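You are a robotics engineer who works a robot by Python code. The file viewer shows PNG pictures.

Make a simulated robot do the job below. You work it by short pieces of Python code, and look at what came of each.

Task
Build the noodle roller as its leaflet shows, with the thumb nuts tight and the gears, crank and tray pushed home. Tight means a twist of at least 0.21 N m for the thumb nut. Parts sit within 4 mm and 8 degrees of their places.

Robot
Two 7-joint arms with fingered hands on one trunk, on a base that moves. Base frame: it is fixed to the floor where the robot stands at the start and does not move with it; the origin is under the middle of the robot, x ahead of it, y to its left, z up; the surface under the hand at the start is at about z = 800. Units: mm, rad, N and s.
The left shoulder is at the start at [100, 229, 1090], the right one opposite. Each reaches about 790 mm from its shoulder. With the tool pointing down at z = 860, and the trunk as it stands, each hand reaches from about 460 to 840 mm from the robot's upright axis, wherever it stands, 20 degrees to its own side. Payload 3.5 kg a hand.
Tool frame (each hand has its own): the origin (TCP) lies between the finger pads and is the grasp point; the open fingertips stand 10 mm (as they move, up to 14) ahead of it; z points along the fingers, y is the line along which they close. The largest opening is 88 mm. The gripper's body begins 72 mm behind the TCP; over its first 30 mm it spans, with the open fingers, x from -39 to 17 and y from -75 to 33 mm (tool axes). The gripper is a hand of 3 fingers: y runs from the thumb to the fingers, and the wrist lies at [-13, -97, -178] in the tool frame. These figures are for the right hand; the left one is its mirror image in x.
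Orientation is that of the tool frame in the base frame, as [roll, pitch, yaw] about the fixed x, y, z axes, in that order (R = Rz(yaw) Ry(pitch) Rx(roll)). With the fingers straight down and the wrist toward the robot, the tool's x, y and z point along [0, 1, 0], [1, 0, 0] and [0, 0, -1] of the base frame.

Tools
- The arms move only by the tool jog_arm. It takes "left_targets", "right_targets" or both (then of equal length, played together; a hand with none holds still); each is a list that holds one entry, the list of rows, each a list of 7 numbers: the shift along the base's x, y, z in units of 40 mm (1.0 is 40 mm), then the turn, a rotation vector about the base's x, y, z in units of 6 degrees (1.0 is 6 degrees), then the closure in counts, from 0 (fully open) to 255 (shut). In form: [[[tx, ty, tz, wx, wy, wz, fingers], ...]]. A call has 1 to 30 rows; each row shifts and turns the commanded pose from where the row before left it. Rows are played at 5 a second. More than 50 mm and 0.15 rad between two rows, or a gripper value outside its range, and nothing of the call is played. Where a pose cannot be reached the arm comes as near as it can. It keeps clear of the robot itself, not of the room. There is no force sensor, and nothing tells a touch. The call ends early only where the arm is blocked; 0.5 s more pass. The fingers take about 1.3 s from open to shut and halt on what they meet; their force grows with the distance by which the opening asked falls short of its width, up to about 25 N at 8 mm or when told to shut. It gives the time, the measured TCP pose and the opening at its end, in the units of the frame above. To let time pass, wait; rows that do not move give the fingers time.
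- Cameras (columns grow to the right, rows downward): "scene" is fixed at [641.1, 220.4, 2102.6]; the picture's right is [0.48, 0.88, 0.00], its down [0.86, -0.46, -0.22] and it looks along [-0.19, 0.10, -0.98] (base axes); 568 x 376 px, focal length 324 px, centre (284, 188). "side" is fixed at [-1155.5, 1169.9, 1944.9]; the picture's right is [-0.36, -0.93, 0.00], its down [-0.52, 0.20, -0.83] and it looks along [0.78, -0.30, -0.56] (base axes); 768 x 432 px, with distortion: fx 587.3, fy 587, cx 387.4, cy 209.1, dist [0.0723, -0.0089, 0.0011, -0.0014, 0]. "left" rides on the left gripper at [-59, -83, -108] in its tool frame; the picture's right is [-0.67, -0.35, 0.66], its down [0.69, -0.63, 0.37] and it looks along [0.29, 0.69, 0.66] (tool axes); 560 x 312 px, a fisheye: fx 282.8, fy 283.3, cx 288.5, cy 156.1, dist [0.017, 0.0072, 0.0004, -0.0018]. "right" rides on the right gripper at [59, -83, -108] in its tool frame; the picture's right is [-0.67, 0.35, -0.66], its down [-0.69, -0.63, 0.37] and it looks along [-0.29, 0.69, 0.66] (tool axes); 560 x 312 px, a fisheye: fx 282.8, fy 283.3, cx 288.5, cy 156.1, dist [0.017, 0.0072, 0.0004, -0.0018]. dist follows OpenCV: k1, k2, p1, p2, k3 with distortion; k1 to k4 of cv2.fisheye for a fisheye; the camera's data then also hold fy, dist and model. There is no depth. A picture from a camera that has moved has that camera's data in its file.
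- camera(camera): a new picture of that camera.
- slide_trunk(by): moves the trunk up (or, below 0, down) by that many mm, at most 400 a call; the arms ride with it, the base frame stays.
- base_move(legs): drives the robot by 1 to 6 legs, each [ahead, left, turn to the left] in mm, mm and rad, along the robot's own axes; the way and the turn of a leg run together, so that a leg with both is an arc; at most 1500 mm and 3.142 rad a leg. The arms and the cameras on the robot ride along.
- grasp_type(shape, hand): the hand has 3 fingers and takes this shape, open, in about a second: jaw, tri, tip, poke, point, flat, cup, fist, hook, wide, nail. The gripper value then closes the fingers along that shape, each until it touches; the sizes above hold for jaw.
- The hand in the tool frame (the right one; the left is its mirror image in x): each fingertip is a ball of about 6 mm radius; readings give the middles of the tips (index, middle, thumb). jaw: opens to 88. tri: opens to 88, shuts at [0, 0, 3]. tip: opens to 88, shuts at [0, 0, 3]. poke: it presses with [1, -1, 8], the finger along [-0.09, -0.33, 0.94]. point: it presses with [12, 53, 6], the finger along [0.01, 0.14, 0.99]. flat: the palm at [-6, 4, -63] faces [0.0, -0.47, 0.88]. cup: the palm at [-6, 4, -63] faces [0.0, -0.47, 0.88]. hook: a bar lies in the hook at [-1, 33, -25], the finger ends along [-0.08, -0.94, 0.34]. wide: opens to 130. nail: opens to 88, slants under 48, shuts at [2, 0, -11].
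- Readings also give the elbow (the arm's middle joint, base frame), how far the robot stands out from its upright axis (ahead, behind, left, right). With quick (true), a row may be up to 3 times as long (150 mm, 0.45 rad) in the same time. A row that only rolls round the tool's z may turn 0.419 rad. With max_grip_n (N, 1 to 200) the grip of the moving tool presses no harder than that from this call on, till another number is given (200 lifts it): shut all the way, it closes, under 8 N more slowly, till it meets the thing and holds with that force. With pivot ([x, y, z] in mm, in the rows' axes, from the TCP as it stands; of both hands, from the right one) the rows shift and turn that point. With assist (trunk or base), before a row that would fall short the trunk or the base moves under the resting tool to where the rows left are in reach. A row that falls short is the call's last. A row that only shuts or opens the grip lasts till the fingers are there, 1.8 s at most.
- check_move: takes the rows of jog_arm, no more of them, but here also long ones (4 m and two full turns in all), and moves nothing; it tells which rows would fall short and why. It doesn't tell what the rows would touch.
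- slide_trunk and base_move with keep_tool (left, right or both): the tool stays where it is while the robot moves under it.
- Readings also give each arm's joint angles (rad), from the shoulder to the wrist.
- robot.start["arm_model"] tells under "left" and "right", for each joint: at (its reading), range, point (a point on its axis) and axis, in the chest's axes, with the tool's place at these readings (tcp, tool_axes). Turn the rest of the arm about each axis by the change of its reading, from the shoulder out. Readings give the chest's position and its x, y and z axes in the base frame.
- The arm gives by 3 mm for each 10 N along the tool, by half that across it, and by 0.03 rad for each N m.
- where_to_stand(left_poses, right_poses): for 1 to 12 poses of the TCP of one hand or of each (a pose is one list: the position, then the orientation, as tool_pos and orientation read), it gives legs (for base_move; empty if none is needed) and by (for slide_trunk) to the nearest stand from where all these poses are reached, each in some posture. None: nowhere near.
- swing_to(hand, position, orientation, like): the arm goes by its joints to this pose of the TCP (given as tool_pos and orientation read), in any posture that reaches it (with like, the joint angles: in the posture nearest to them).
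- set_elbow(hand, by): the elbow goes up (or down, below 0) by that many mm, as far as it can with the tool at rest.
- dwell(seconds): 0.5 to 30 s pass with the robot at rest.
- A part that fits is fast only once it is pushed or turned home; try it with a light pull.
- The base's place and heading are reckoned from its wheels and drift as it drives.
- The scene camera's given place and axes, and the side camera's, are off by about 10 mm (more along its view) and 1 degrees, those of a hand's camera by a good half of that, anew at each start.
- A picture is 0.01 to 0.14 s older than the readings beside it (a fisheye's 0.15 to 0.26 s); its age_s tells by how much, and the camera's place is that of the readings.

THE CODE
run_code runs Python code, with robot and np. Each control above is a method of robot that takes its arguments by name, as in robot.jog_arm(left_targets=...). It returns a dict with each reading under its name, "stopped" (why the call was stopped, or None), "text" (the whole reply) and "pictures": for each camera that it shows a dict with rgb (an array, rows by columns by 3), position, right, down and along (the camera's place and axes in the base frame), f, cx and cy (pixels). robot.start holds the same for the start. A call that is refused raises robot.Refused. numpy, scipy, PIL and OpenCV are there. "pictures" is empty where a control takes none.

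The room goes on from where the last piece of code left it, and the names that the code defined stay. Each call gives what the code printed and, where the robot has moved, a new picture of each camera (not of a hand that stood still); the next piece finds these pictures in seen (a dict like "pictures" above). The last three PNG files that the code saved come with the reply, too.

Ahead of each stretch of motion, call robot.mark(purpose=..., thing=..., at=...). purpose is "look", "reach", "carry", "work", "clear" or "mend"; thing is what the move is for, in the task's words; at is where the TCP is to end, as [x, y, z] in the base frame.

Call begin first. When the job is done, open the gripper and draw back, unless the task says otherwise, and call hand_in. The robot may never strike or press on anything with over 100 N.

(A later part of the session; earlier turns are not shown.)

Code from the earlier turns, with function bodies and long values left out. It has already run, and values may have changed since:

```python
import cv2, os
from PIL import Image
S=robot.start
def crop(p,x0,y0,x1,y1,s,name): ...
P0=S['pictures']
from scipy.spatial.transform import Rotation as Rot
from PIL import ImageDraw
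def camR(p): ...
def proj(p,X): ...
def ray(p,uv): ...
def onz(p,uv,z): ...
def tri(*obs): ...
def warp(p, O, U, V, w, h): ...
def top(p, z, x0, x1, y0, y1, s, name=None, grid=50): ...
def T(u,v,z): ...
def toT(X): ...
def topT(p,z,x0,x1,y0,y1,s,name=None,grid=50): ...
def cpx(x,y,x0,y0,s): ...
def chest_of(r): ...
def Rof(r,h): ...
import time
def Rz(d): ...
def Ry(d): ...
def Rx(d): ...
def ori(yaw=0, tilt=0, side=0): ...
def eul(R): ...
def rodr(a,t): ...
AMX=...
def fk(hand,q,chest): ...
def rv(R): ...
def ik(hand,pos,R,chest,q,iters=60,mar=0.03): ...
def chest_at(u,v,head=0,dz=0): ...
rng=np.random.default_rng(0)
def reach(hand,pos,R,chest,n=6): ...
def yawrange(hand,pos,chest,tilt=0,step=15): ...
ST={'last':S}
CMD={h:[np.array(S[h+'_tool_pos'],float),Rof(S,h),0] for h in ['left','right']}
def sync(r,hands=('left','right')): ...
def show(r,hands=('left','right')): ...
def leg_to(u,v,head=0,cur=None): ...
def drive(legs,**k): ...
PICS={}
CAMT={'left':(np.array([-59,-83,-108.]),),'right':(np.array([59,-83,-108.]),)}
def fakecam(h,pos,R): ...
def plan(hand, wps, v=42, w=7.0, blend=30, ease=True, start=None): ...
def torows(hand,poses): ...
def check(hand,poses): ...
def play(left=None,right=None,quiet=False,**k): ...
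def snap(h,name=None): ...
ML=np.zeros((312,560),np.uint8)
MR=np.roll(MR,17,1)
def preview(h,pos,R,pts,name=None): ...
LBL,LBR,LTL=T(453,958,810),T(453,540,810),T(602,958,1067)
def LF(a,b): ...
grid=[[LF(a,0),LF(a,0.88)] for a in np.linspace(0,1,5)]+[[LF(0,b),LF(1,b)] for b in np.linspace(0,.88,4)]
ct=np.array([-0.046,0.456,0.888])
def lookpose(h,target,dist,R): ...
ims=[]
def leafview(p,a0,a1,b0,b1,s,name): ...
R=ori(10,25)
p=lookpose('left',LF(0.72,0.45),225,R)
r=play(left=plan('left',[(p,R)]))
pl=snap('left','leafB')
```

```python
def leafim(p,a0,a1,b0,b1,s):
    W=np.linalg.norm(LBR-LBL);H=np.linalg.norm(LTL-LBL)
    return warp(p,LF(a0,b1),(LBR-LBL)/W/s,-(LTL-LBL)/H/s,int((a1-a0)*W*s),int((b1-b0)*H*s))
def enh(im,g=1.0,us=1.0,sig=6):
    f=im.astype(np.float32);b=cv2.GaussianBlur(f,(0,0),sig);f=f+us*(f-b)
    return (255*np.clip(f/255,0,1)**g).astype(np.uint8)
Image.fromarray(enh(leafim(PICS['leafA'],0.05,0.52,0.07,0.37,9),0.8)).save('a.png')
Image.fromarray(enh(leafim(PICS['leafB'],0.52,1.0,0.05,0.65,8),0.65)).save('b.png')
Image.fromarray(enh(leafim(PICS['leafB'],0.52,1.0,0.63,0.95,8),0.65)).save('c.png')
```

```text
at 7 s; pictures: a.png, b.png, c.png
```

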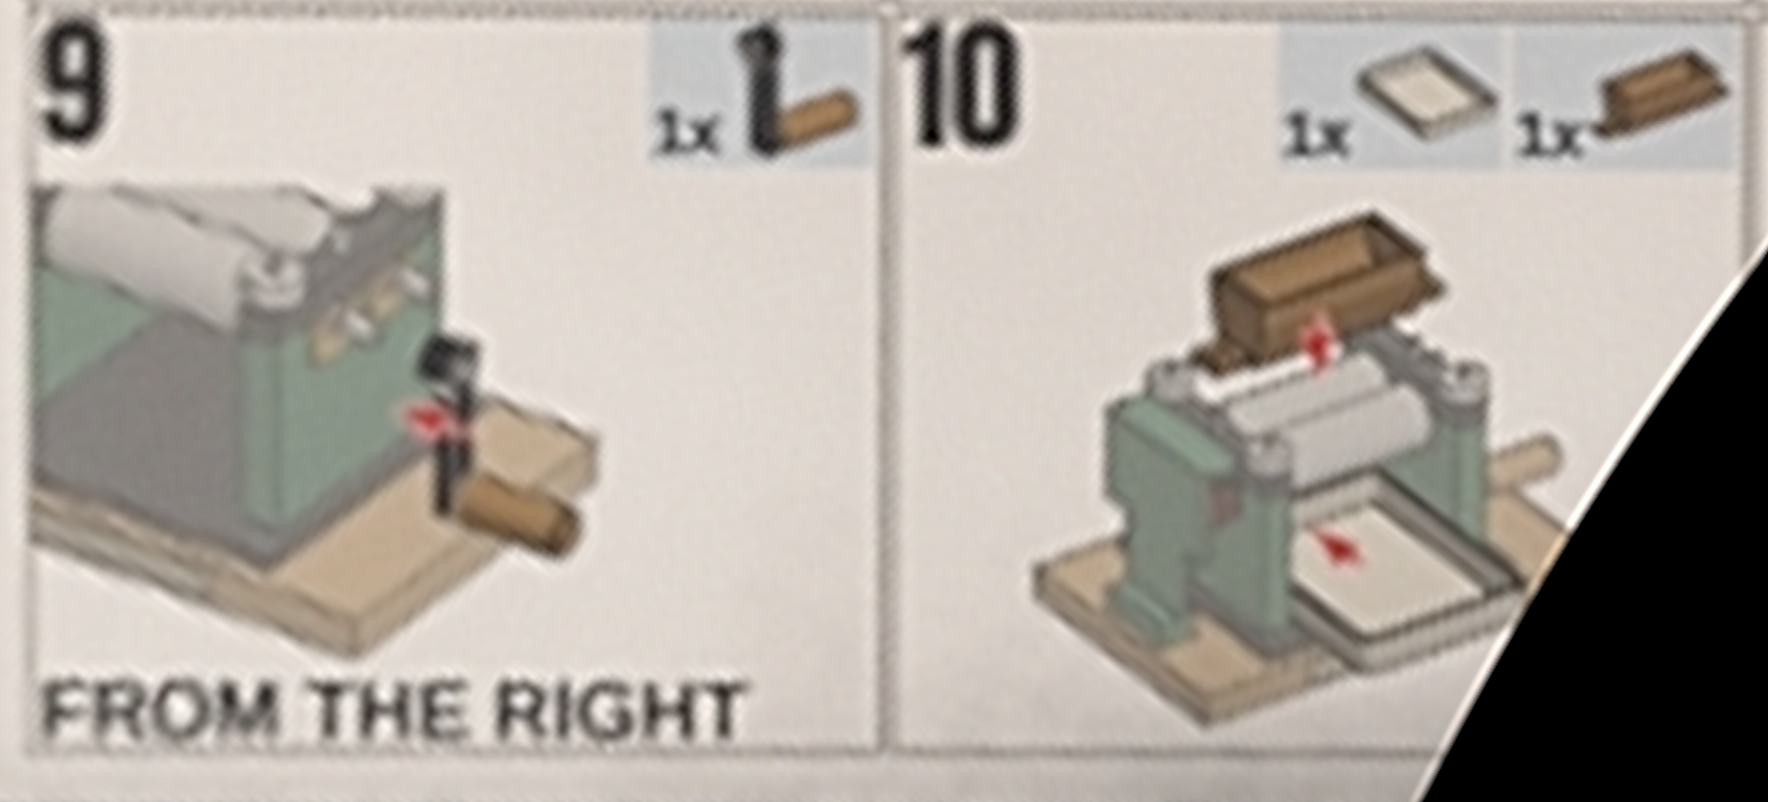

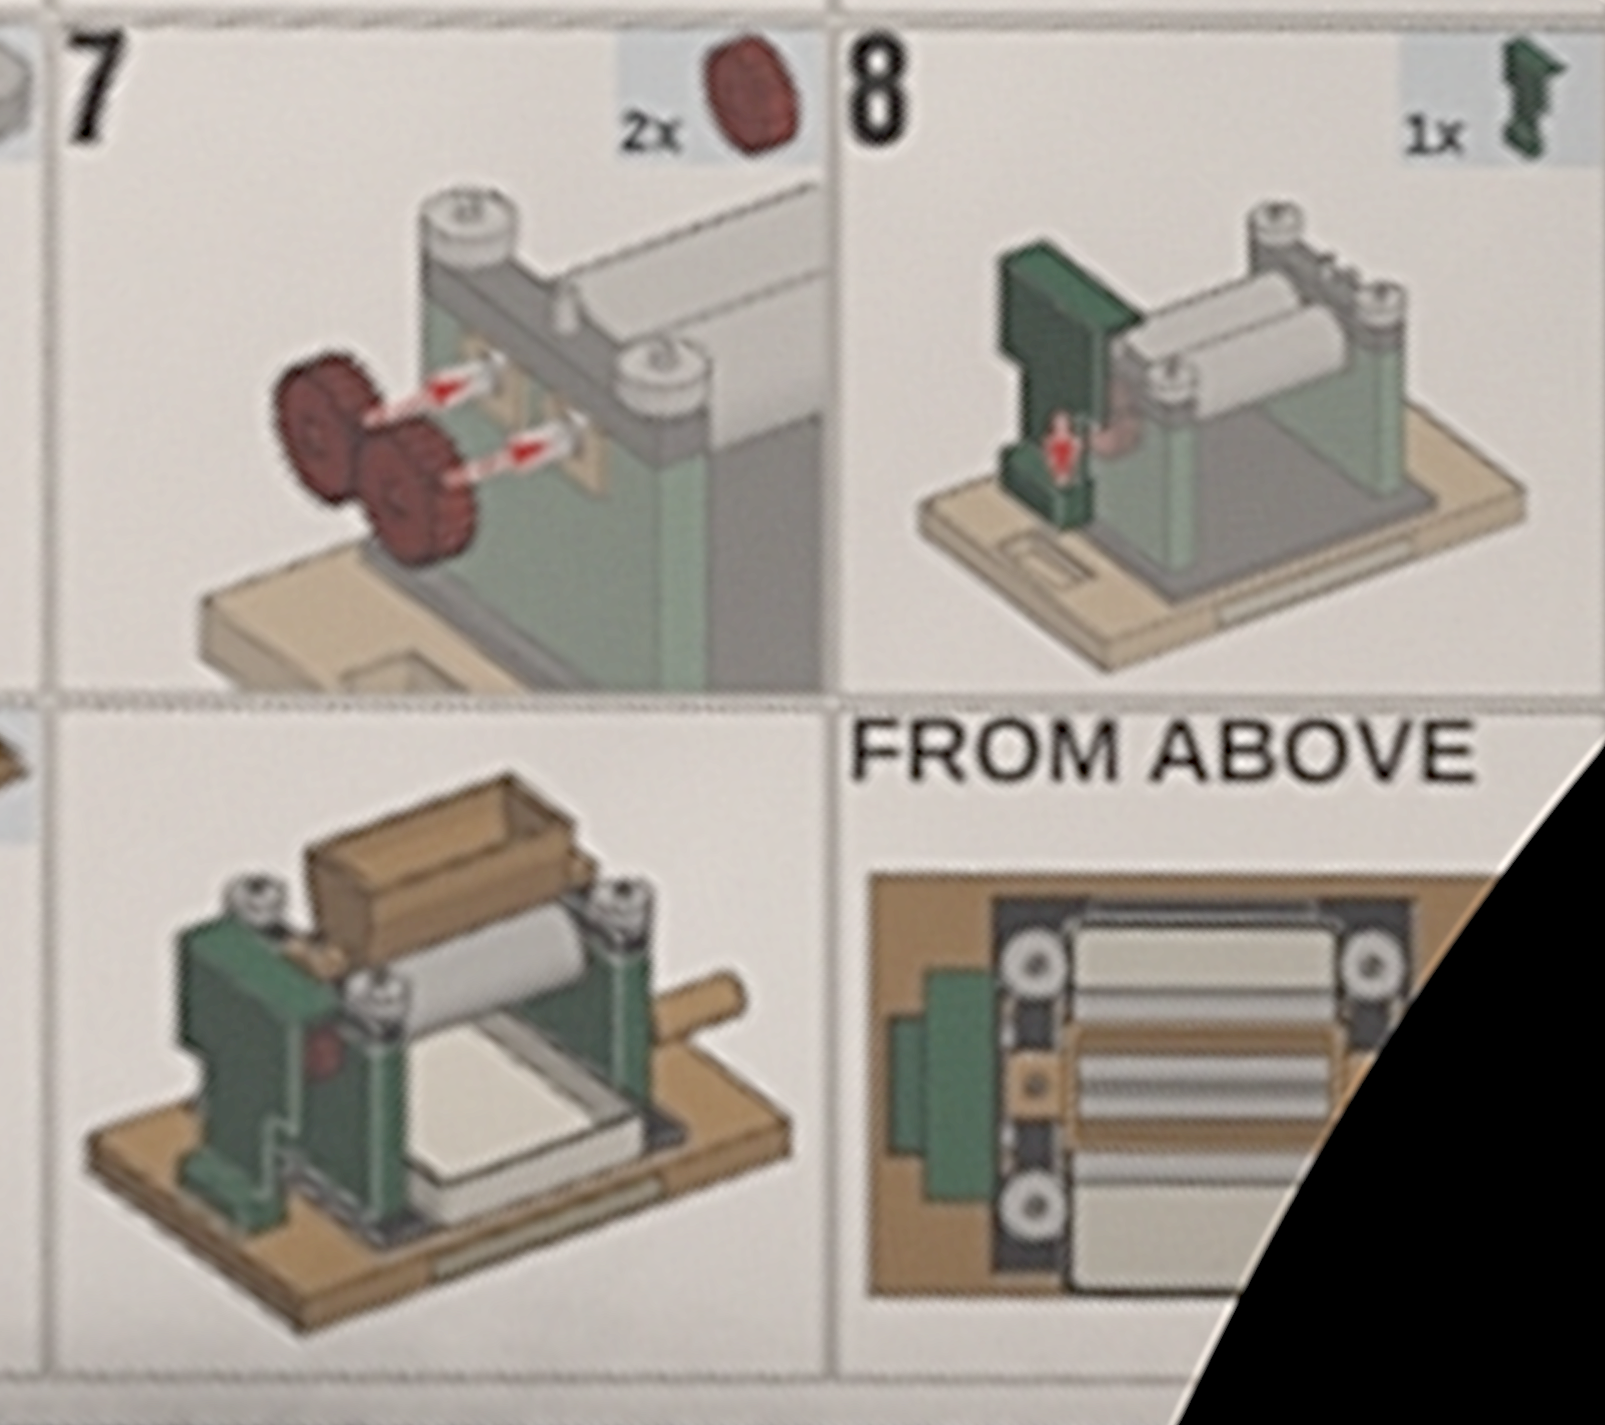

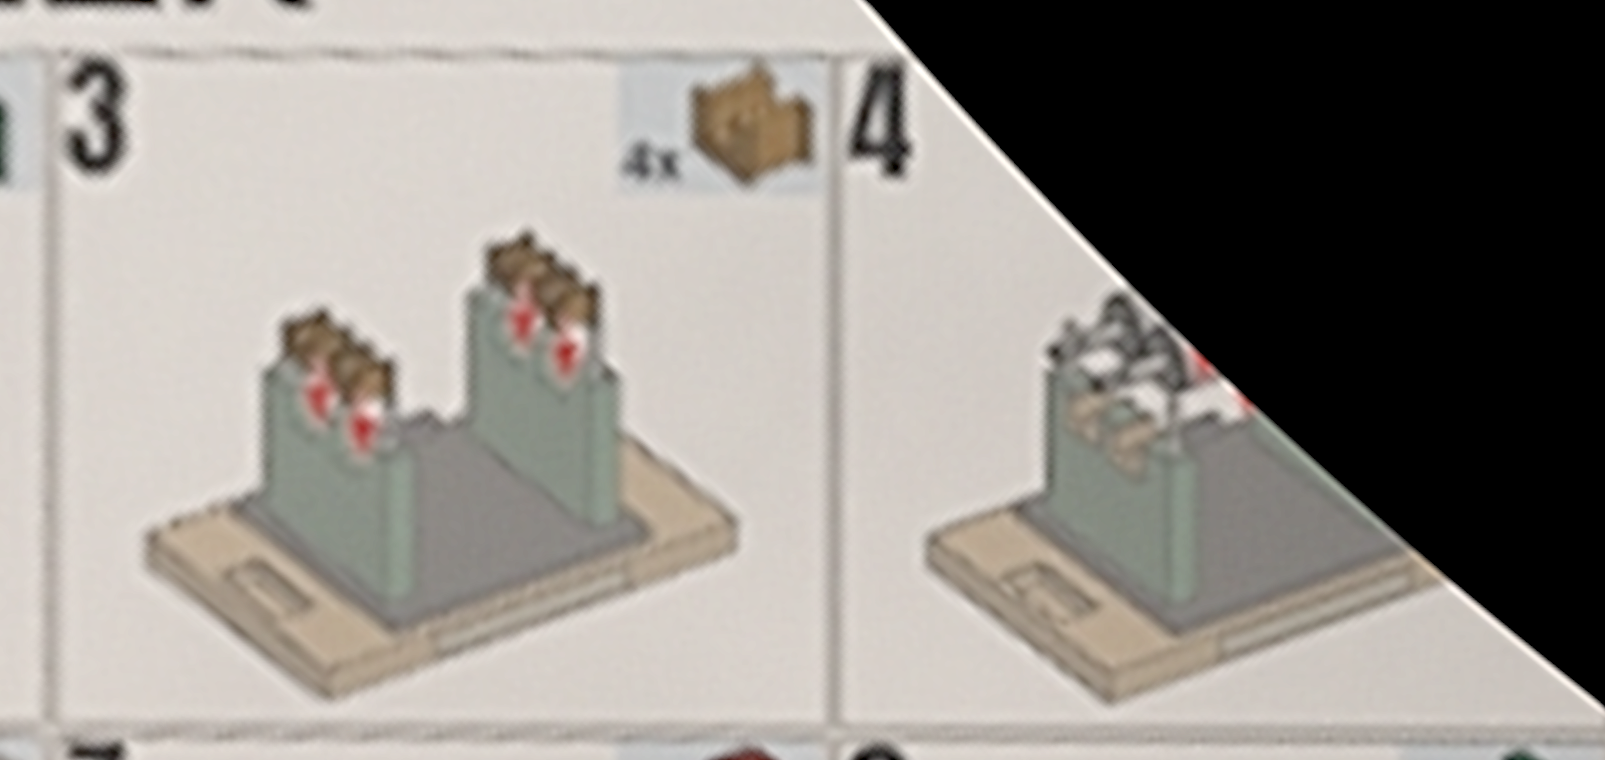

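```python
rr=robot.camera(camera='left');print(rr.keys());print(rr['text'])
def overlay(p,x0,y0,x1,y1,s,pts=(),lines=(),name=None,g=0.8,col=(255,0,0),ticks=0):
    im=cv2.resize(np.ascontiguousarray(p['rgb'][y0:y1,x0:x1]),None,fx=s,fy=s,interpolation=cv2.INTER_CUBIC)
    im=(255*(im/255.)**g).astype(np.uint8)
    im=Image.fromarray(im);d=ImageDraw.Draw(im,'RGBA')
    f=lambda uv:((uv-np.array([x0,y0])+.5)*s-.5)
    if ticks:
        for x in range(int(np.ceil(x0/ticks))*ticks,x1,ticks):
            a=f(np.array([x,y0]))[0];d.line([a,0,a,im.size[1]],fill=(0,255,255,45));d.text((a+2,2),str(x),fill=(255,255,0))
        for y in range(int(np.ceil(y0/ticks))*ticks,y1,ticks):
            a=f(np.array([x0,y]))[1];d.line([0,a,im.size[0],a],fill=(0,255,255,45));d.text((2,a+2),str(y),fill=(255,255,0))
    for i,X in enumerate(pts.items() if isinstance(pts,dict) else enumerate(pts)):
        k,X=X;a=f(proj(p,X)[0]);d.line([a[0]-5,a[1],a[0]+5,a[1]],fill=col);d.line([a[0],a[1]-5,a[0],a[1]+5],fill=col);d.text((a[0]+6,a[1]+4),str(k),fill=col)
    for L in lines:
        L=np.array(L,float);dense=np.concatenate([np.linspace(L[i],L[i+1],8) for i in range(len(L)-1)])
        d.line([tuple(a) for a in f(proj(p,dense))],fill=col+(200,),width=1)
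    if name: im.save(name)
    return im
def circ(c,n,r,N=24):
    n=np.array(n,float);n/=np.linalg.norm(n);a=np.cross(n,[0.3,0.5,0.81]);a/=np.linalg.norm(a);b=np.cross(n,a)
    t=np.linspace(0,2*np.pi,N+1);return np.array(c)+r*(np.outer(np.cos(t),a)+np.outer(np.sin(t),b))
def tipsW(r,h): return np.array(r[h+'_fingertips'])@Rof(r,h).T+np.array(r[h+'_tool_pos'])
p=PICS['leafA']; 
p=PICS['leafB'];tp=tipsW(ST['last'],'left')
overlay(p,200,90,370,300,5,list(tp),[circ(t,t-p['position'],6) for t in tp],'a.png',ticks=20)
p=P0['right'];tp=tipsW(S,'right')
overlay(p,200,100,370,312,5,list(tp),[circ(t,t-p['position'],6) for t in tp],'b.png',ticks=20)
```

```text
dict_keys(['stopped', 'text', 'taken', 'pictures'])
taken
at 7 s; pictures: a.png, b.png
```

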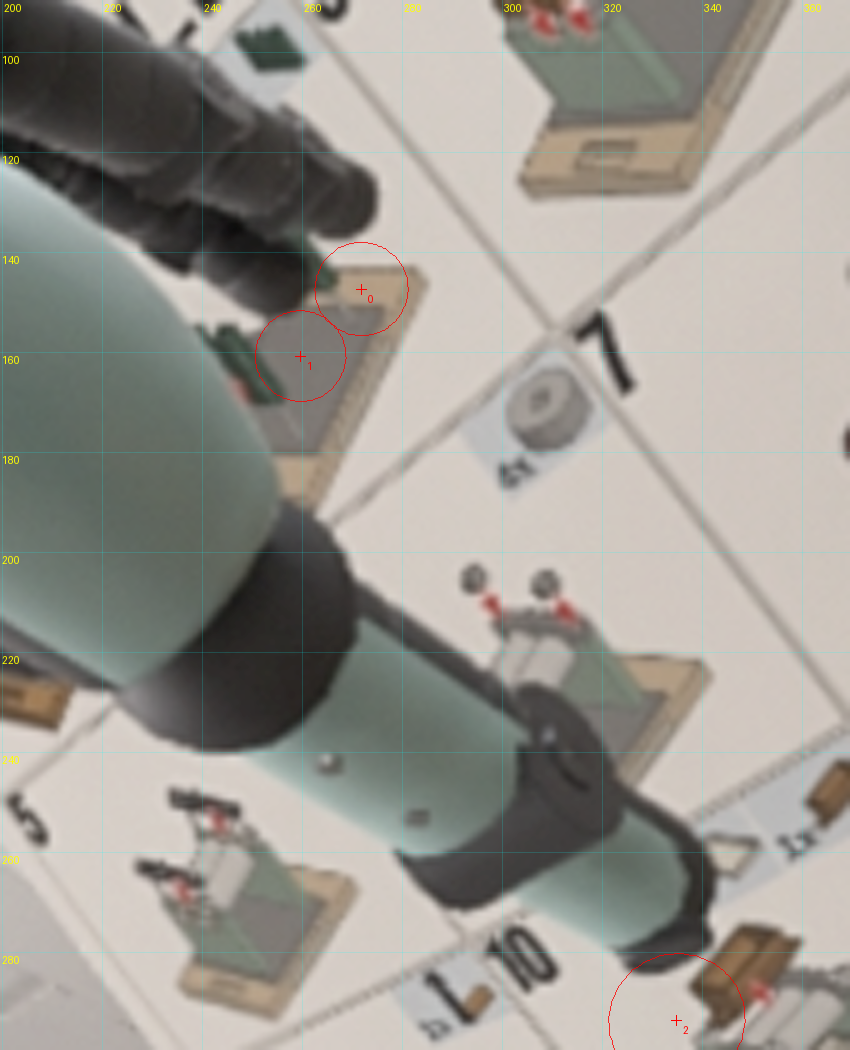

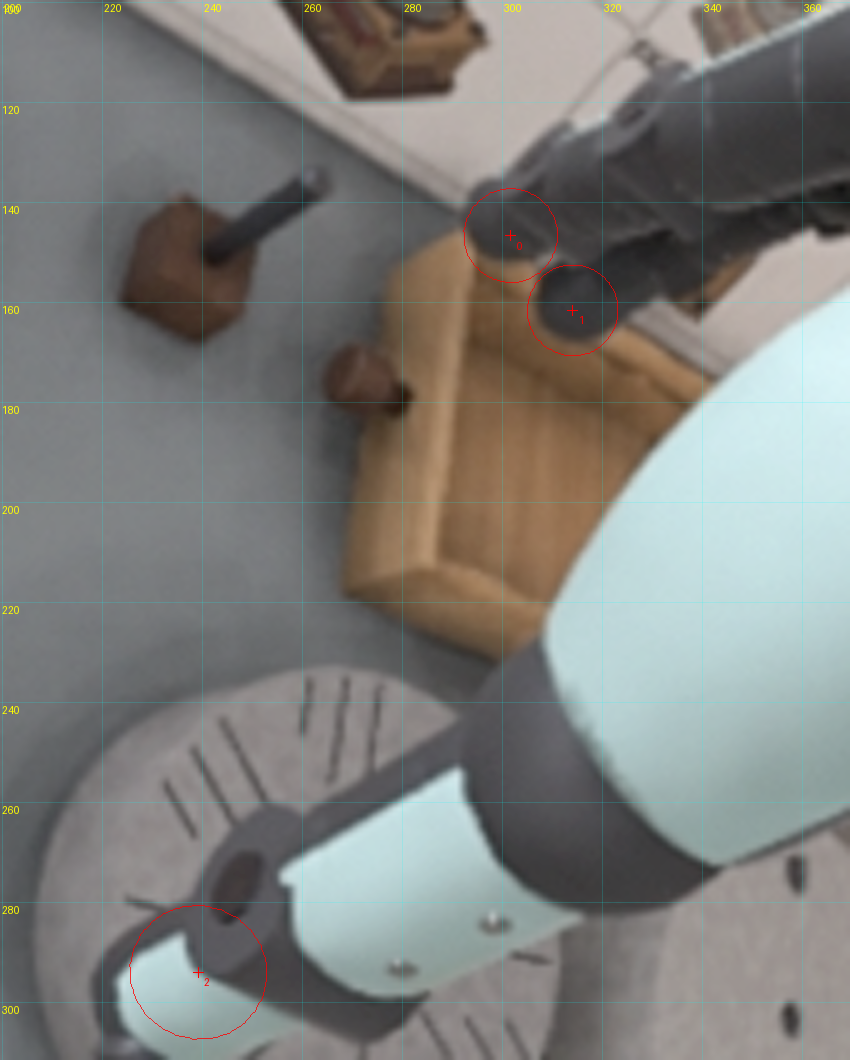

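```python
META={}
def snap(h,name=None):
    p=dict(robot.camera(camera=h)['pictures'][h]);p['cam']=h;p['stand']=ST['stand'];p['r']={k:v for k,v in ST['last'].items() if k!='pictures'}
    if name: PICS[name]=p
    return p
ST['stand']=1
for k,st,rr_ in [('s0',0,S),('s1',1,None)]:
    for h in ['left','right','scene','side']:
        p=dict(PICS[k][h]);p['cam']=h;p['stand']=st;PICS[k+h]=p
    del PICS[k]
for k in ['leafA','leafB']:
    PICS[k]=dict(PICS[k]);PICS[k].update(cam='left',stand=1)
PICS['leafB']['r']={k:v for k,v in ST['last'].items() if k!='pictures'}
p=T(462,525,1010)
robot.mark(purpose='reach',thing='side frame',at=list(T(495,412,900)))
ps=plan('left',[(p,ori(0,0))]);print(check('left',ps))
r=play(left=ps)
pl=snap('left','f1a');crop(pl,250,0,560,312,4,'a.png')
```

```text
every row is in reach
left fingertips at the last pose, as now bent (base frame): [[316.0, 656.0, 1009.0], [312.0, 670.0, 1008.0], [220.0, 629.0, 1010.0]]
STOPPED time_s: 8.9
left_tool_pos: [200.0, 817.6, 1004.2]
left_orientation: [2.726, -0.007, 2.079]
left_width: 87.9
left_shape: jaw
left_fingertips: [[-4.3, 49.4, 2.0], [8.6, 50.2, 2.9], [0.5, -49.7, 1.3]]
left_joint angles: [1.197, 0.199, 1.094, 2.236, 1.883, 2.794, 1.175]
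left_elbow: [131.0, 595.2, 905.7]
right_tool_pos: [393.4, 70.5, 1040.2]
right_orientation: [-3.14, -0.001, 1.888]
right_width: 87.6
right_shape: jaw
right_fingertips: [[5.4, 49.0, 1.9], [-8.3, 49.4, 3.3], [-0.2, -49.9, 1.0]]
right_joint angles: [1.344, 1.957, -0.668, 2.283, -1.93, 1.456, -2.691]
right_elbow: [153.5, -219.2, 1177.6]
left joints allow a turn about the tool's z of: [0.0, -1.571]
trunk travel left (down, up): [-150.0, 304.0]
robot x, y, heading: [-128.2, 231.6, 0.318]
stands out: [549.0, 263.0, 488.0, 593.0]
chest position: [-82.2, 246.3, 1067.4]
chest axes: [[0.9207, 0.3036, -0.2451], [-0.3129, 0.9498, 0.0008], [0.2331, 0.076, 0.9695]]
stopped in row 2 (left hand): the arm was blocked; the commanded pose is now the measured one
t 8.9 stopped stopped in row 2 (left hand): the arm was blocked; the commanded pose is now the measured one base [-128.2, 231.6, 0.318] chest [-82.2, 246.3, 1067.4]
left T [ 451.6  710.3 1004.2] err [-10.4 185.3  -5.8] rot err [  2.56 -23.71  10.18] w 87.9 elb [315. 522. 906.] q [1.2  0.2  1.09 2.24 1.88 2.79 1.18]
at 9 s; pictures: scene, left, side, a.png
```

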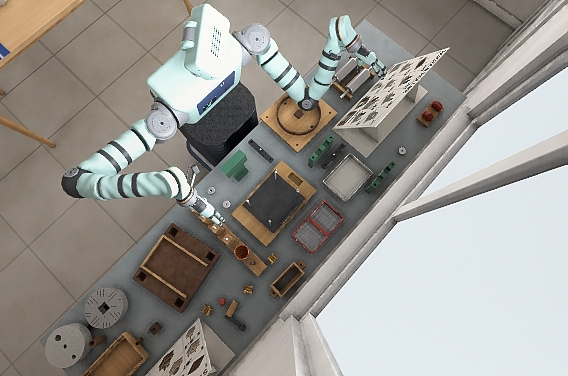

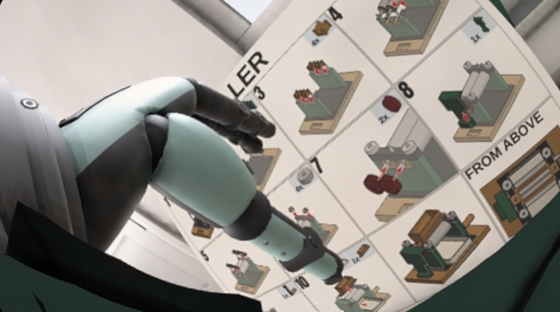

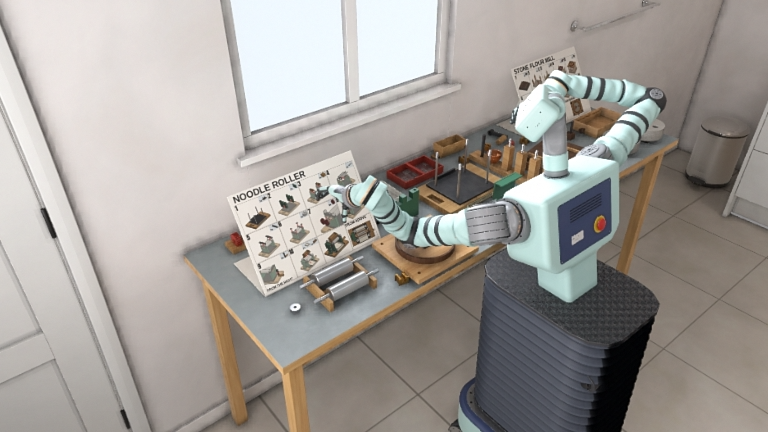

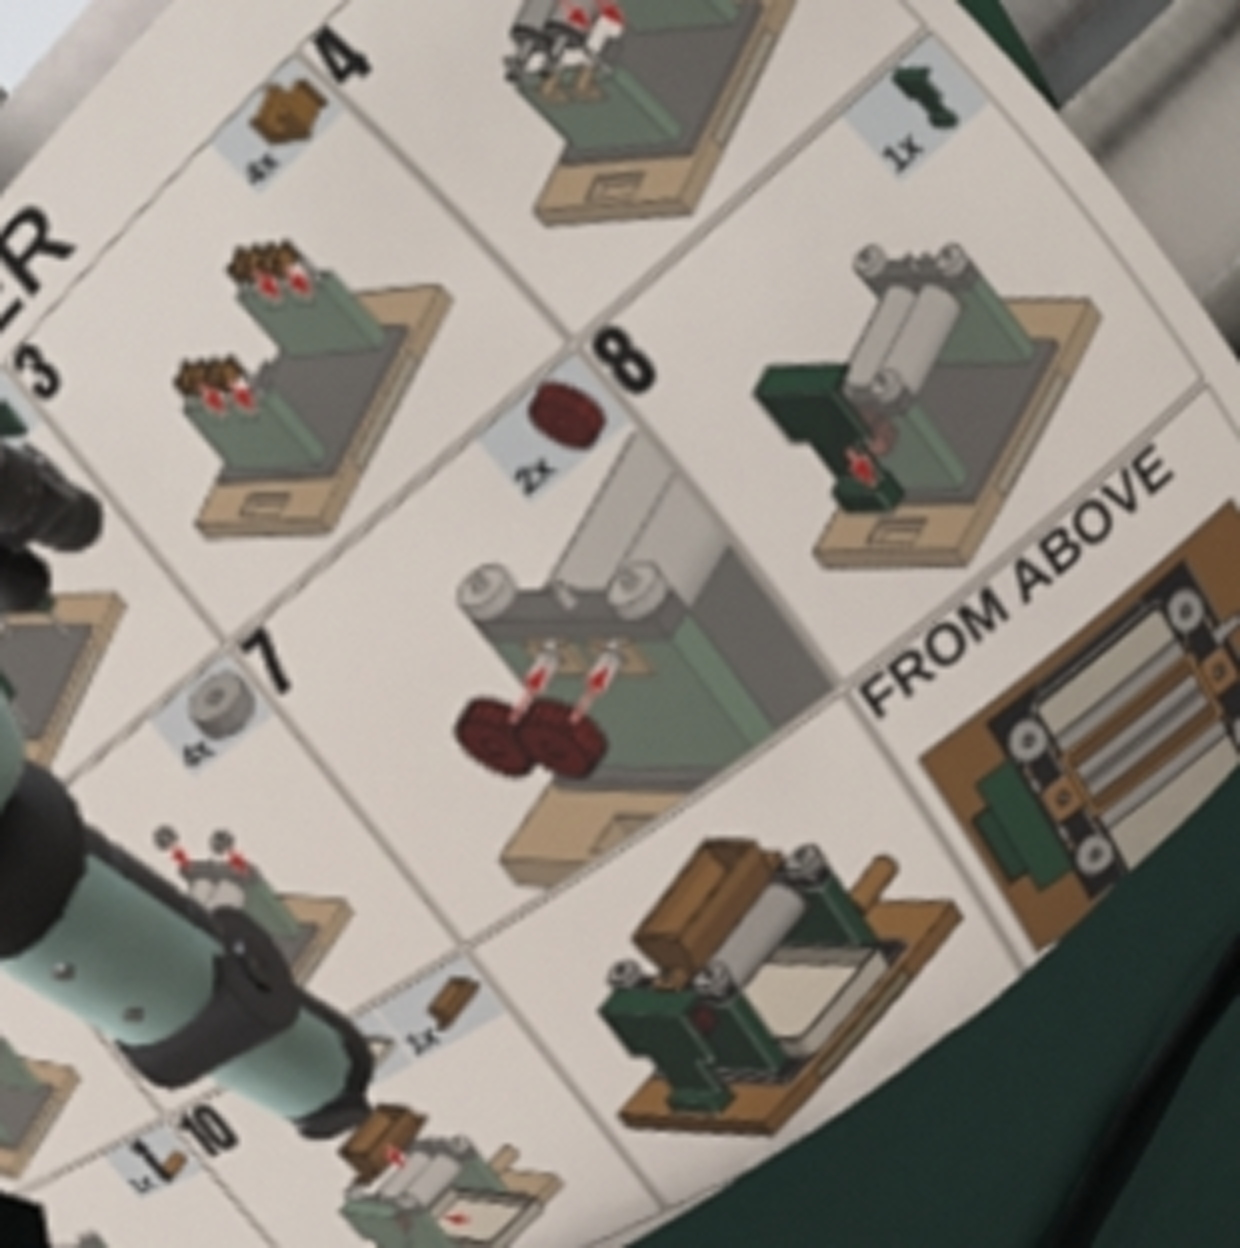

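```python
a=topT(PICS['s1scene'],800,150,600,200,900,2,None,50)
b=topT(seen['scene'],800,150,600,200,900,2,None,50)
a.save('a.png');b.save('b.png')
im=np.hstack([cv2.resize(x['rgb'][170:310,330:520],None,fx=5,fy=5,interpolation=cv2.INTER_CUBIC) for x in (PICS['s1side'],seen['side'])])
Image.fromarray(im).save('c.png')
```

```text
at 9 s; pictures: a.png, b.png, c.png
```

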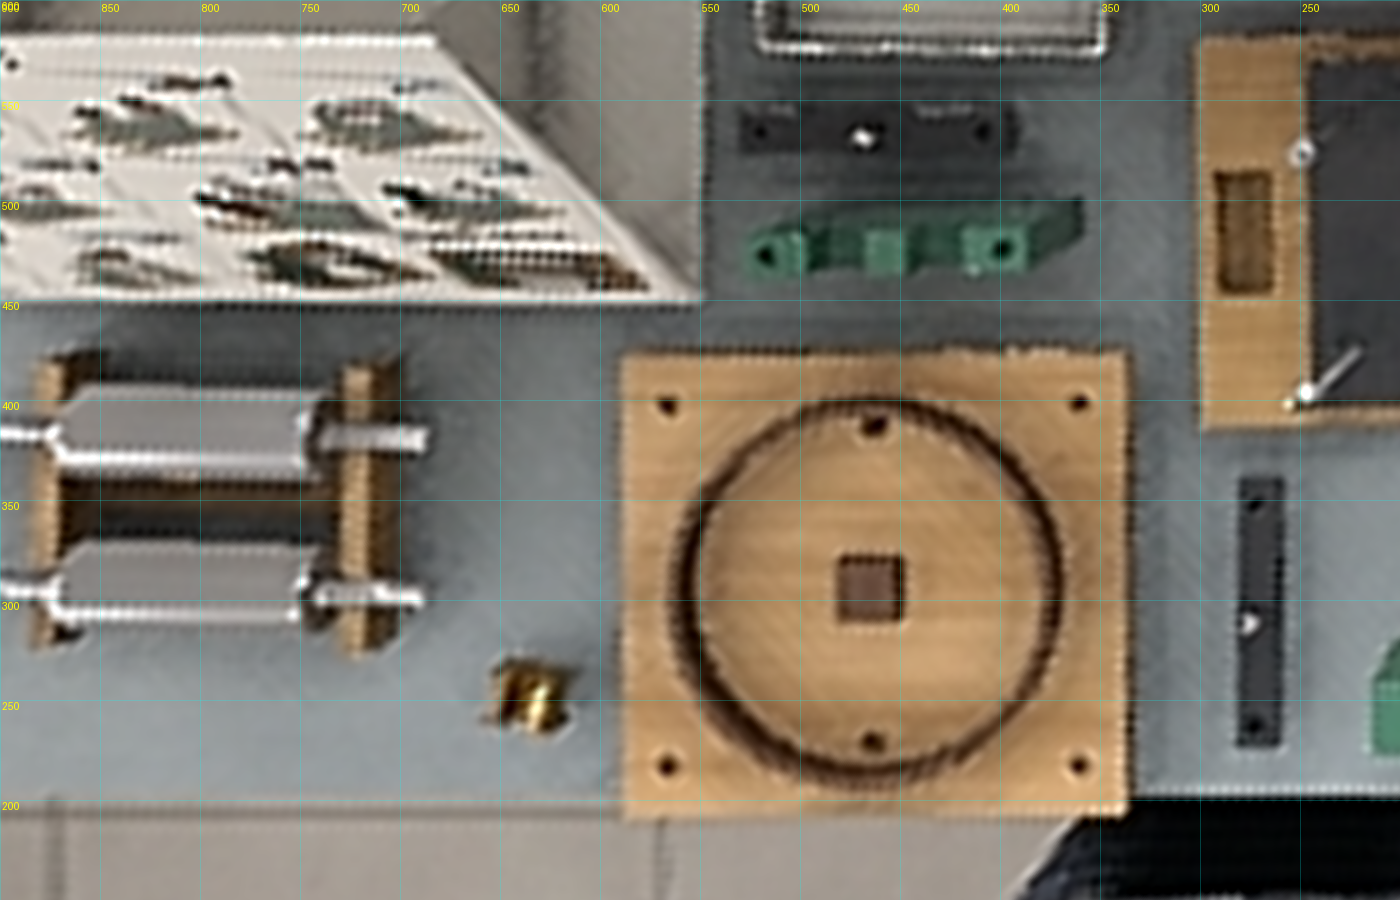

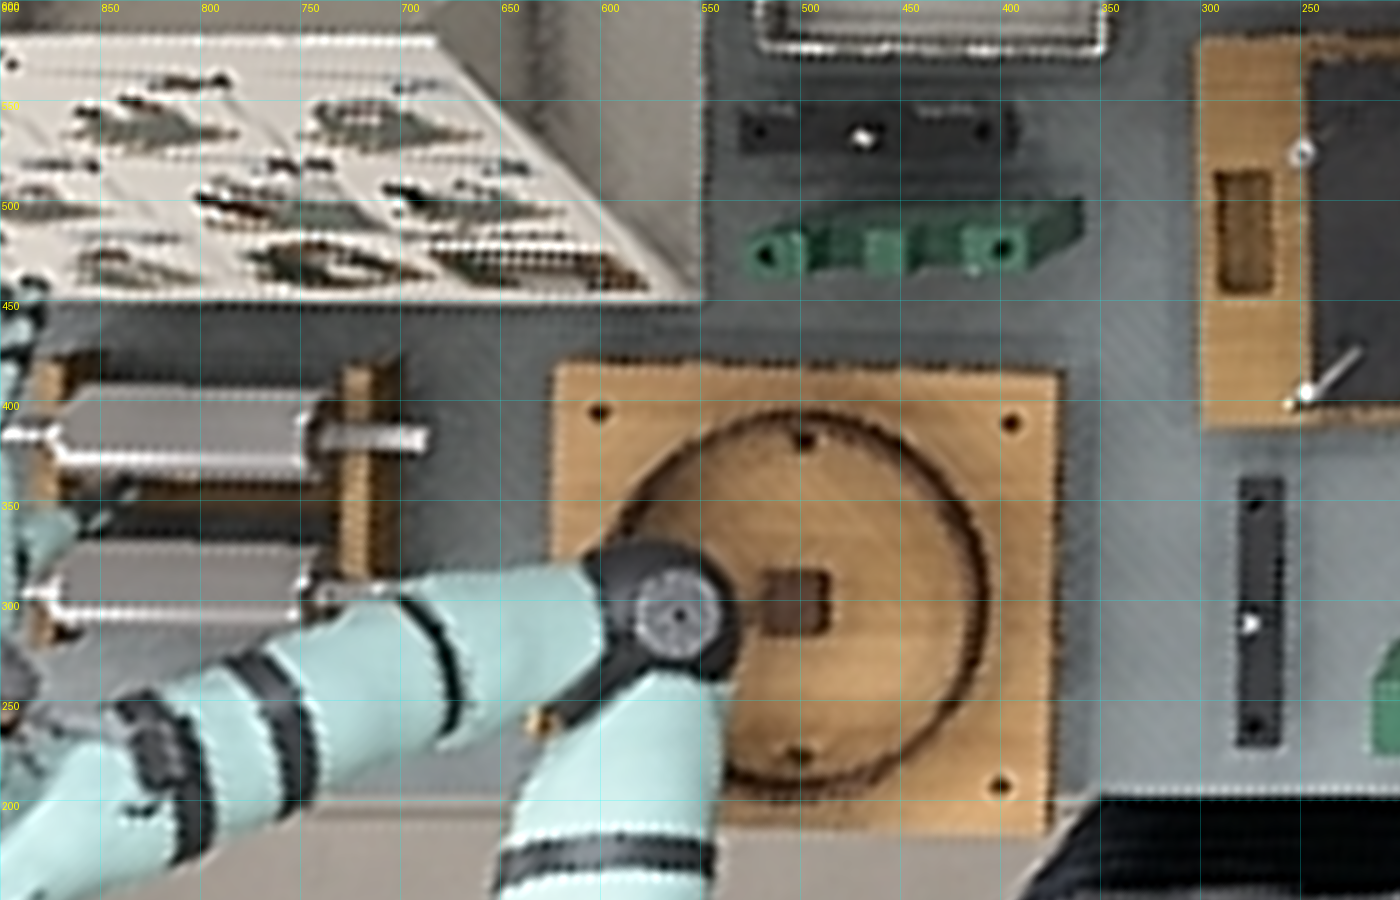

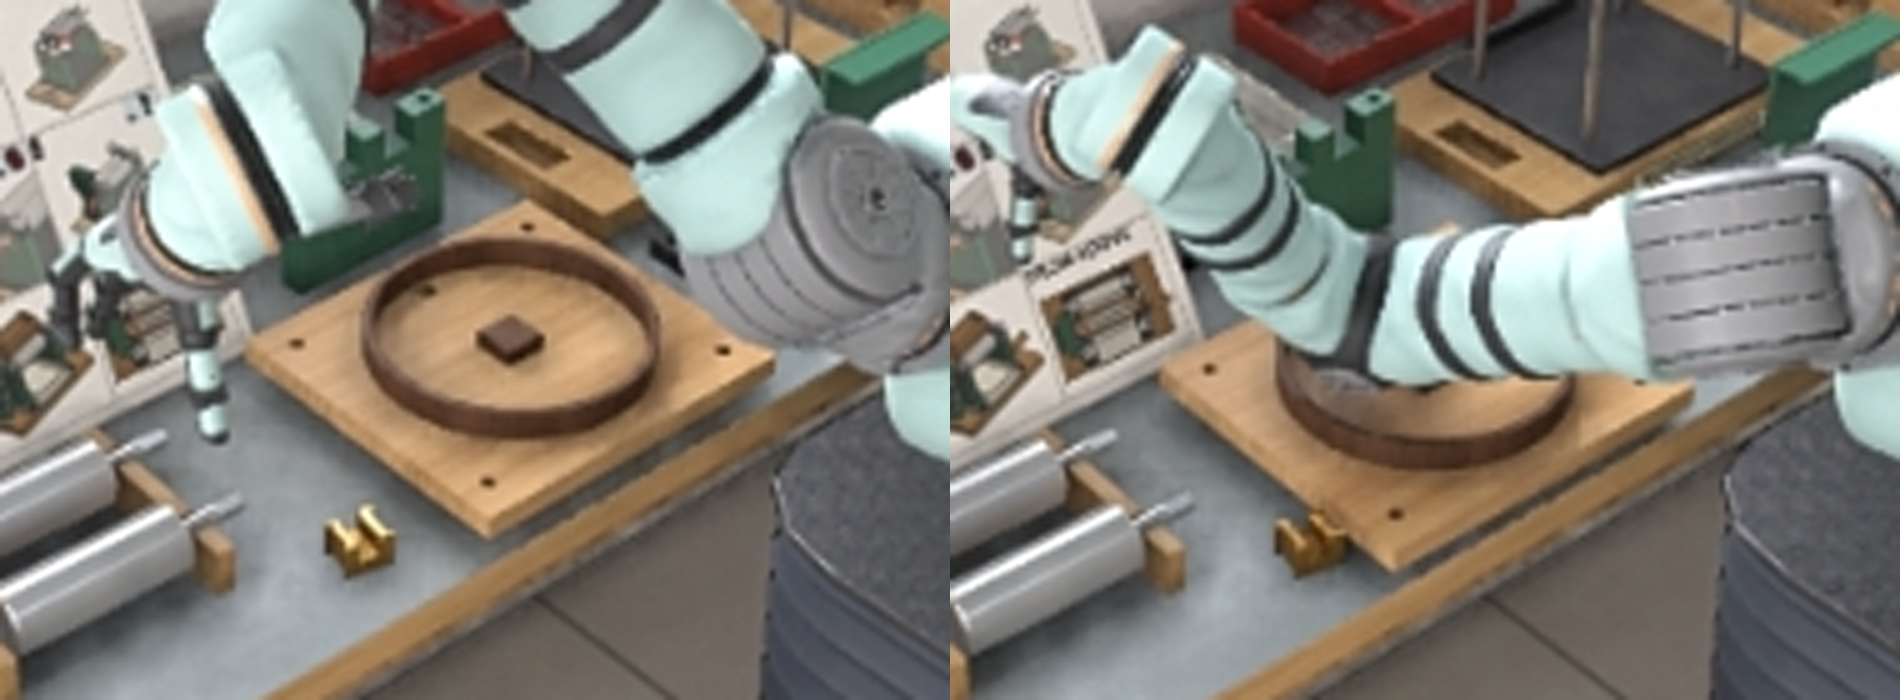

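```python
import shutil;print(shutil.which('gcc'),shutil.which('cc'),os.cpu_count())
def rodrv(a,t):
    K=np.array([[0,-a[2],a[1]],[a[2],0,-a[0]],[-a[1],a[0],0]]);return np.eye(3)+np.sin(t)[:,None,None]*K+(1-np.cos(t))[:,None,None]*(K@K)
def fkv(hand,Q):
    m=AMX[hand];N=len(Q);R=np.tile(np.eye(3),(N,1,1));t=np.zeros((N,3));pts=np.zeros((N,7,3));axs=np.zeros((N,7,3))
    for i in range(7):
        a=m['a'][i];p=m['p'][i];pts[:,i]=R@p+t;axs[:,i]=R@a
        Ri=rodrv(a,Q[:,i]-m['q0'][i]);t=np.einsum('nij,nj->ni',R,p-Ri@p)+t;R=R@Ri
    return R@m['tcp']+t,R@m['R'],pts,axs
def ikv(hand,pos,R,chest,Q,iters=25,clip=True,mar=0.0):
    cp,cR=chest;pos=cR.T@(pos-cp);R=cR.T@R;m=AMX[hand];lo=m['rng'][:,0]+mar;hi=m['rng'][:,1]-mar;Q=Q.copy()
    for it in range(iters+1):
        p,Rt,pts,ax=fkv(hand,Q)
        e=np.concatenate([pos-p,200*Rot.from_matrix(R@Rt.transpose(0,2,1)).as_rotvec()],1)
        if it==iters or np.abs(e).max()<0.05:break
        J=np.concatenate([np.cross(ax,p[:,None]-pts),200*ax],2).transpose(0,2,1)
        dq=np.einsum('nij,ni->nj',J,np.linalg.solve(J@J.transpose(0,2,1)+30*np.eye(6),e[...,None])[...,0])
        dq*=np.minimum(1,0.5/np.maximum(np.abs(dq).max(1),1e-9))[:,None]
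        Q=Q+dq
        if clip: Q=np.clip(Q,lo,hi)
    return Q,np.linalg.norm(e,axis=1),pts@cR.T+cp
def margin(hand,Q):
    r_=AMX[hand]['rng'];M=np.minimum(Q-r_[:,0],r_[:,1]-Q);return M.min(-1),M.argmin(-1)+1
def nullsweep(hand,q,pos,R,chest,step=0.06,n=60):
    # follow the self-motion both ways from q until a limit
    out=[]
    for sg in (1,-1):
        Q=np.array([q],float);prev=None;seq=[]
        for k in range(n):
            Q,e,pts=ikv(hand,pos,R,chest,Q,4,False)
            if margin(hand,Q)[0][0]<0 or e[0]>1: break
            seq.append((Q[0].copy(),pts[0]))
            p,Rt,pt,ax=fkv(hand,Q);J=np.concatenate([np.cross(ax,p[:,None]-pt),200*ax],2)[0].T
            nv=np.linalg.svd(J)[2][-1]
            if prev is None: nv=nv*np.sign(nv[0]+1e-9)*sg
            elif nv@prev<0: nv=-nv
            prev=nv;Q=Q+step*nv
        out=seq[::-1] if sg==1 else out+seq[1:]
    return out
def sols(hand,pos,R,chest,N=300):
    Q=rng.uniform(*AMX[hand]['rng'].T,size=(N,7));Q,e,pts=ikv(hand,pos,R,chest,Q,30);ok=e<0.5
    return Q[ok],pts[ok]
ch=chest_of(ST['last'])
t0=time.time()
for i,(p,R,g) in enumerate(ps):
    Q,pts=sols('left',p,R,ch)
    s=np.argsort(pts[:,3,2]);print(i,toT(p).round(0),len(Q))
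    for j in s[np.linspace(0,len(s)-1,6).astype(int)] if len(s) else []: print('    ',toT(pts[j,3]).round(0),Q[j].round(2),np.round(margin('left',Q[j]),2))
print(time.time()-t0)
c=robot.check_move(left_targets=[[[0,0,0.5,0,0,0,0]]]);print(c)
```

```text
None None 2
0 [ 453.  695. 1002.] 161
     [232. 630. 855.] [ 0.79  0.5   0.76  2.22  1.44 -2.52  0.89] [0.29 4.  ]
     [105. 768. 933.] [ 0.32  1.09  0.56  2.2   1.41 -1.76  1.03] [0.32 4.  ]
     [  58.  799. 1019.] [ 0.01  1.4   0.6   2.18 -2.56  1.36 -2.8 ] [0.2 7. ]
     [  29.  789. 1116.] [ 2.45  2.22 -2.14  2.24  1.2  -0.97  1.19] [0.28 4.  ]
     [  30.  767. 1197.] [ 1.29  2.19 -1.14  2.24  1.1  -0.67  1.39] [0.27 4.  ]
     [ 204.  527. 1353.] [ 2.91  0.66  2.46  2.22 -0.67 -0.93 -2.21] [0.05 1.  ]
1 [ 455.  657. 1004.] 159
     [248. 622. 866.] [ 0.85  0.5   0.65  2.24  1.7  -2.86  1.25] [0. 6.]
     [335. 439. 953.] [ 1.43 -0.    1.15  2.26  1.44  2.86  0.85] [0. 6.]
     [ 342.  374. 1075.] [ 1.91 -0.1   1.6   2.27  0.05 -2.23 -0.65] [0.24 4.  ]
     [ 330.  364. 1146.] [ 2.16 -0.06  1.84  2.27 -0.23 -1.94 -1.  ] [0.25 4.  ]
     [  54.  779. 1173.] [ 1.64  2.08 -1.35  2.27 -2.3   0.93 -2.33] [0.25 4.  ]
     [ 202.  490. 1357.] [ 2.93  0.54  2.51  2.24 -0.77 -0.83 -2.09] [0.03 1.  ]
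2 [ 457.  619. 1006.] 165
     [237. 667. 889.] [ 0.82  0.69  0.44  2.23  1.9  -2.86  1.56] [0. 6.]
     [332. 402. 971.] [ 1.51 -0.11  1.12  2.26  1.25  2.86  0.81] [0. 6.]
     [ 324.  339. 1094.] [ 2.02 -0.21  1.63  2.27 -0.17 -2.12 -0.7 ] [0.19 2.  ]
     [  87.  781. 1157.] [-0.35  1.89  0.78  2.15  1.53 -1.16  1.32] [0.36 4.  ]
     [  85.  778. 1166.] [-1.15  1.9   1.54  2.13 -2.27  1.12 -2.43] [0. 1.]
     [ 212.  431. 1345.] [ 2.9   0.35  2.52  2.24 -0.9  -0.86 -1.81] [0.05 3.  ]
3 [ 459.  580. 1007.] 165
     [243. 688. 921.] [ 0.87  0.82  0.26  2.2   2.05 -2.86  1.78] [0. 6.]
     [324. 368. 985.] [ 1.58 -0.21  1.09  2.24  1.13  2.82  0.84] [0.04 6.  ]
     [ 154.  783. 1078.] [ 0.8   1.55 -0.12  2.2  -2.46  1.7  -2.75] [0.26 7.  ]
     [ 127.  778. 1153.] [ 1.29  1.81 -0.77  2.23  1.67 -1.34  1.39] [0.29 4.  ]
     [ 113.  762. 1189.] [-0.43  2.04  0.87  2.12  1.66 -1.16  1.35] [0.4 4. ]
     [ 204.  396. 1339.] [2.92 0.23 2.57 2.22 1.64 0.82 1.12] [0. 3.]
4 [ 461.  542. 1009.] 165
     [259. 693. 952.] [ 0.98  0.9   0.08  2.16  2.18 -2.86  1.95] [0. 6.]
     [313. 344. 991.] [ 1.61 -0.29  1.04  2.19  0.97  2.86  0.84] [0. 6.]
     [ 204.  762. 1059.] [ 1.04  1.39 -0.27  2.16 -2.58  1.97 -2.87] [0.13 7.  ]
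     [ 173.  768. 1136.] [ 1.4   1.64 -0.79  2.19  1.8  -1.57  1.47] [0.33 4.  ]
     [ 156.  758. 1191.] [ 2.19  1.72 -1.71  2.2  -2.15  1.32 -2.45] [0.31 4.  ]
     [ 119.  659. 1304.] [ 0.06  2.57  0.16  2.09  1.95 -0.62  1.14] [0. 2.]
5 [ 462.  525. 1010.] 143
     [268. 691. 965.] [ 1.03  0.91 -0.    2.14  2.23 -2.86  2.01] [0. 6.]
     [307. 333. 995.] [ 1.63 -0.33  1.03  2.17  0.92  2.86  0.86] [0. 6.]
     [ 208.  758. 1091.] [ 1.23  1.45 -0.5   2.15 -2.45  1.87 -2.76] [0.24 7.  ]
     [ 178.  756. 1172.] [ 1.87  1.65 -1.31  2.17  1.82 -1.46  1.47] [0.34 4.  ]
     [ 159.  731. 1240.] [ 2.7   1.58 -2.3   2.16  1.76 -1.13  1.4 ] [0.26 3.  ]
     [ 129.  657. 1302.] [ 0.    2.57  0.26  2.06  2.03 -0.69  1.12] [0. 2.]
1.1388113498687744
{'stopped': None, 'text': 'every row is in reach\nleft fingertips at the last pose, as now bent (base frame): [[242.0, 835.0, 1043.0], [237.0, 848.0, 1043.0], [160.0, 796.0, 1004.0]]', 'every row is in reach': '', 'left fingertips at the last pose, as now bent (base frame)': [[242.0, 835.0, 1043.0], [237.0, 848.0, 1043.0], [160.0, 796.0, 1004.0]], 'pictures': {}}
at 9 s; pictures: scene, side
```

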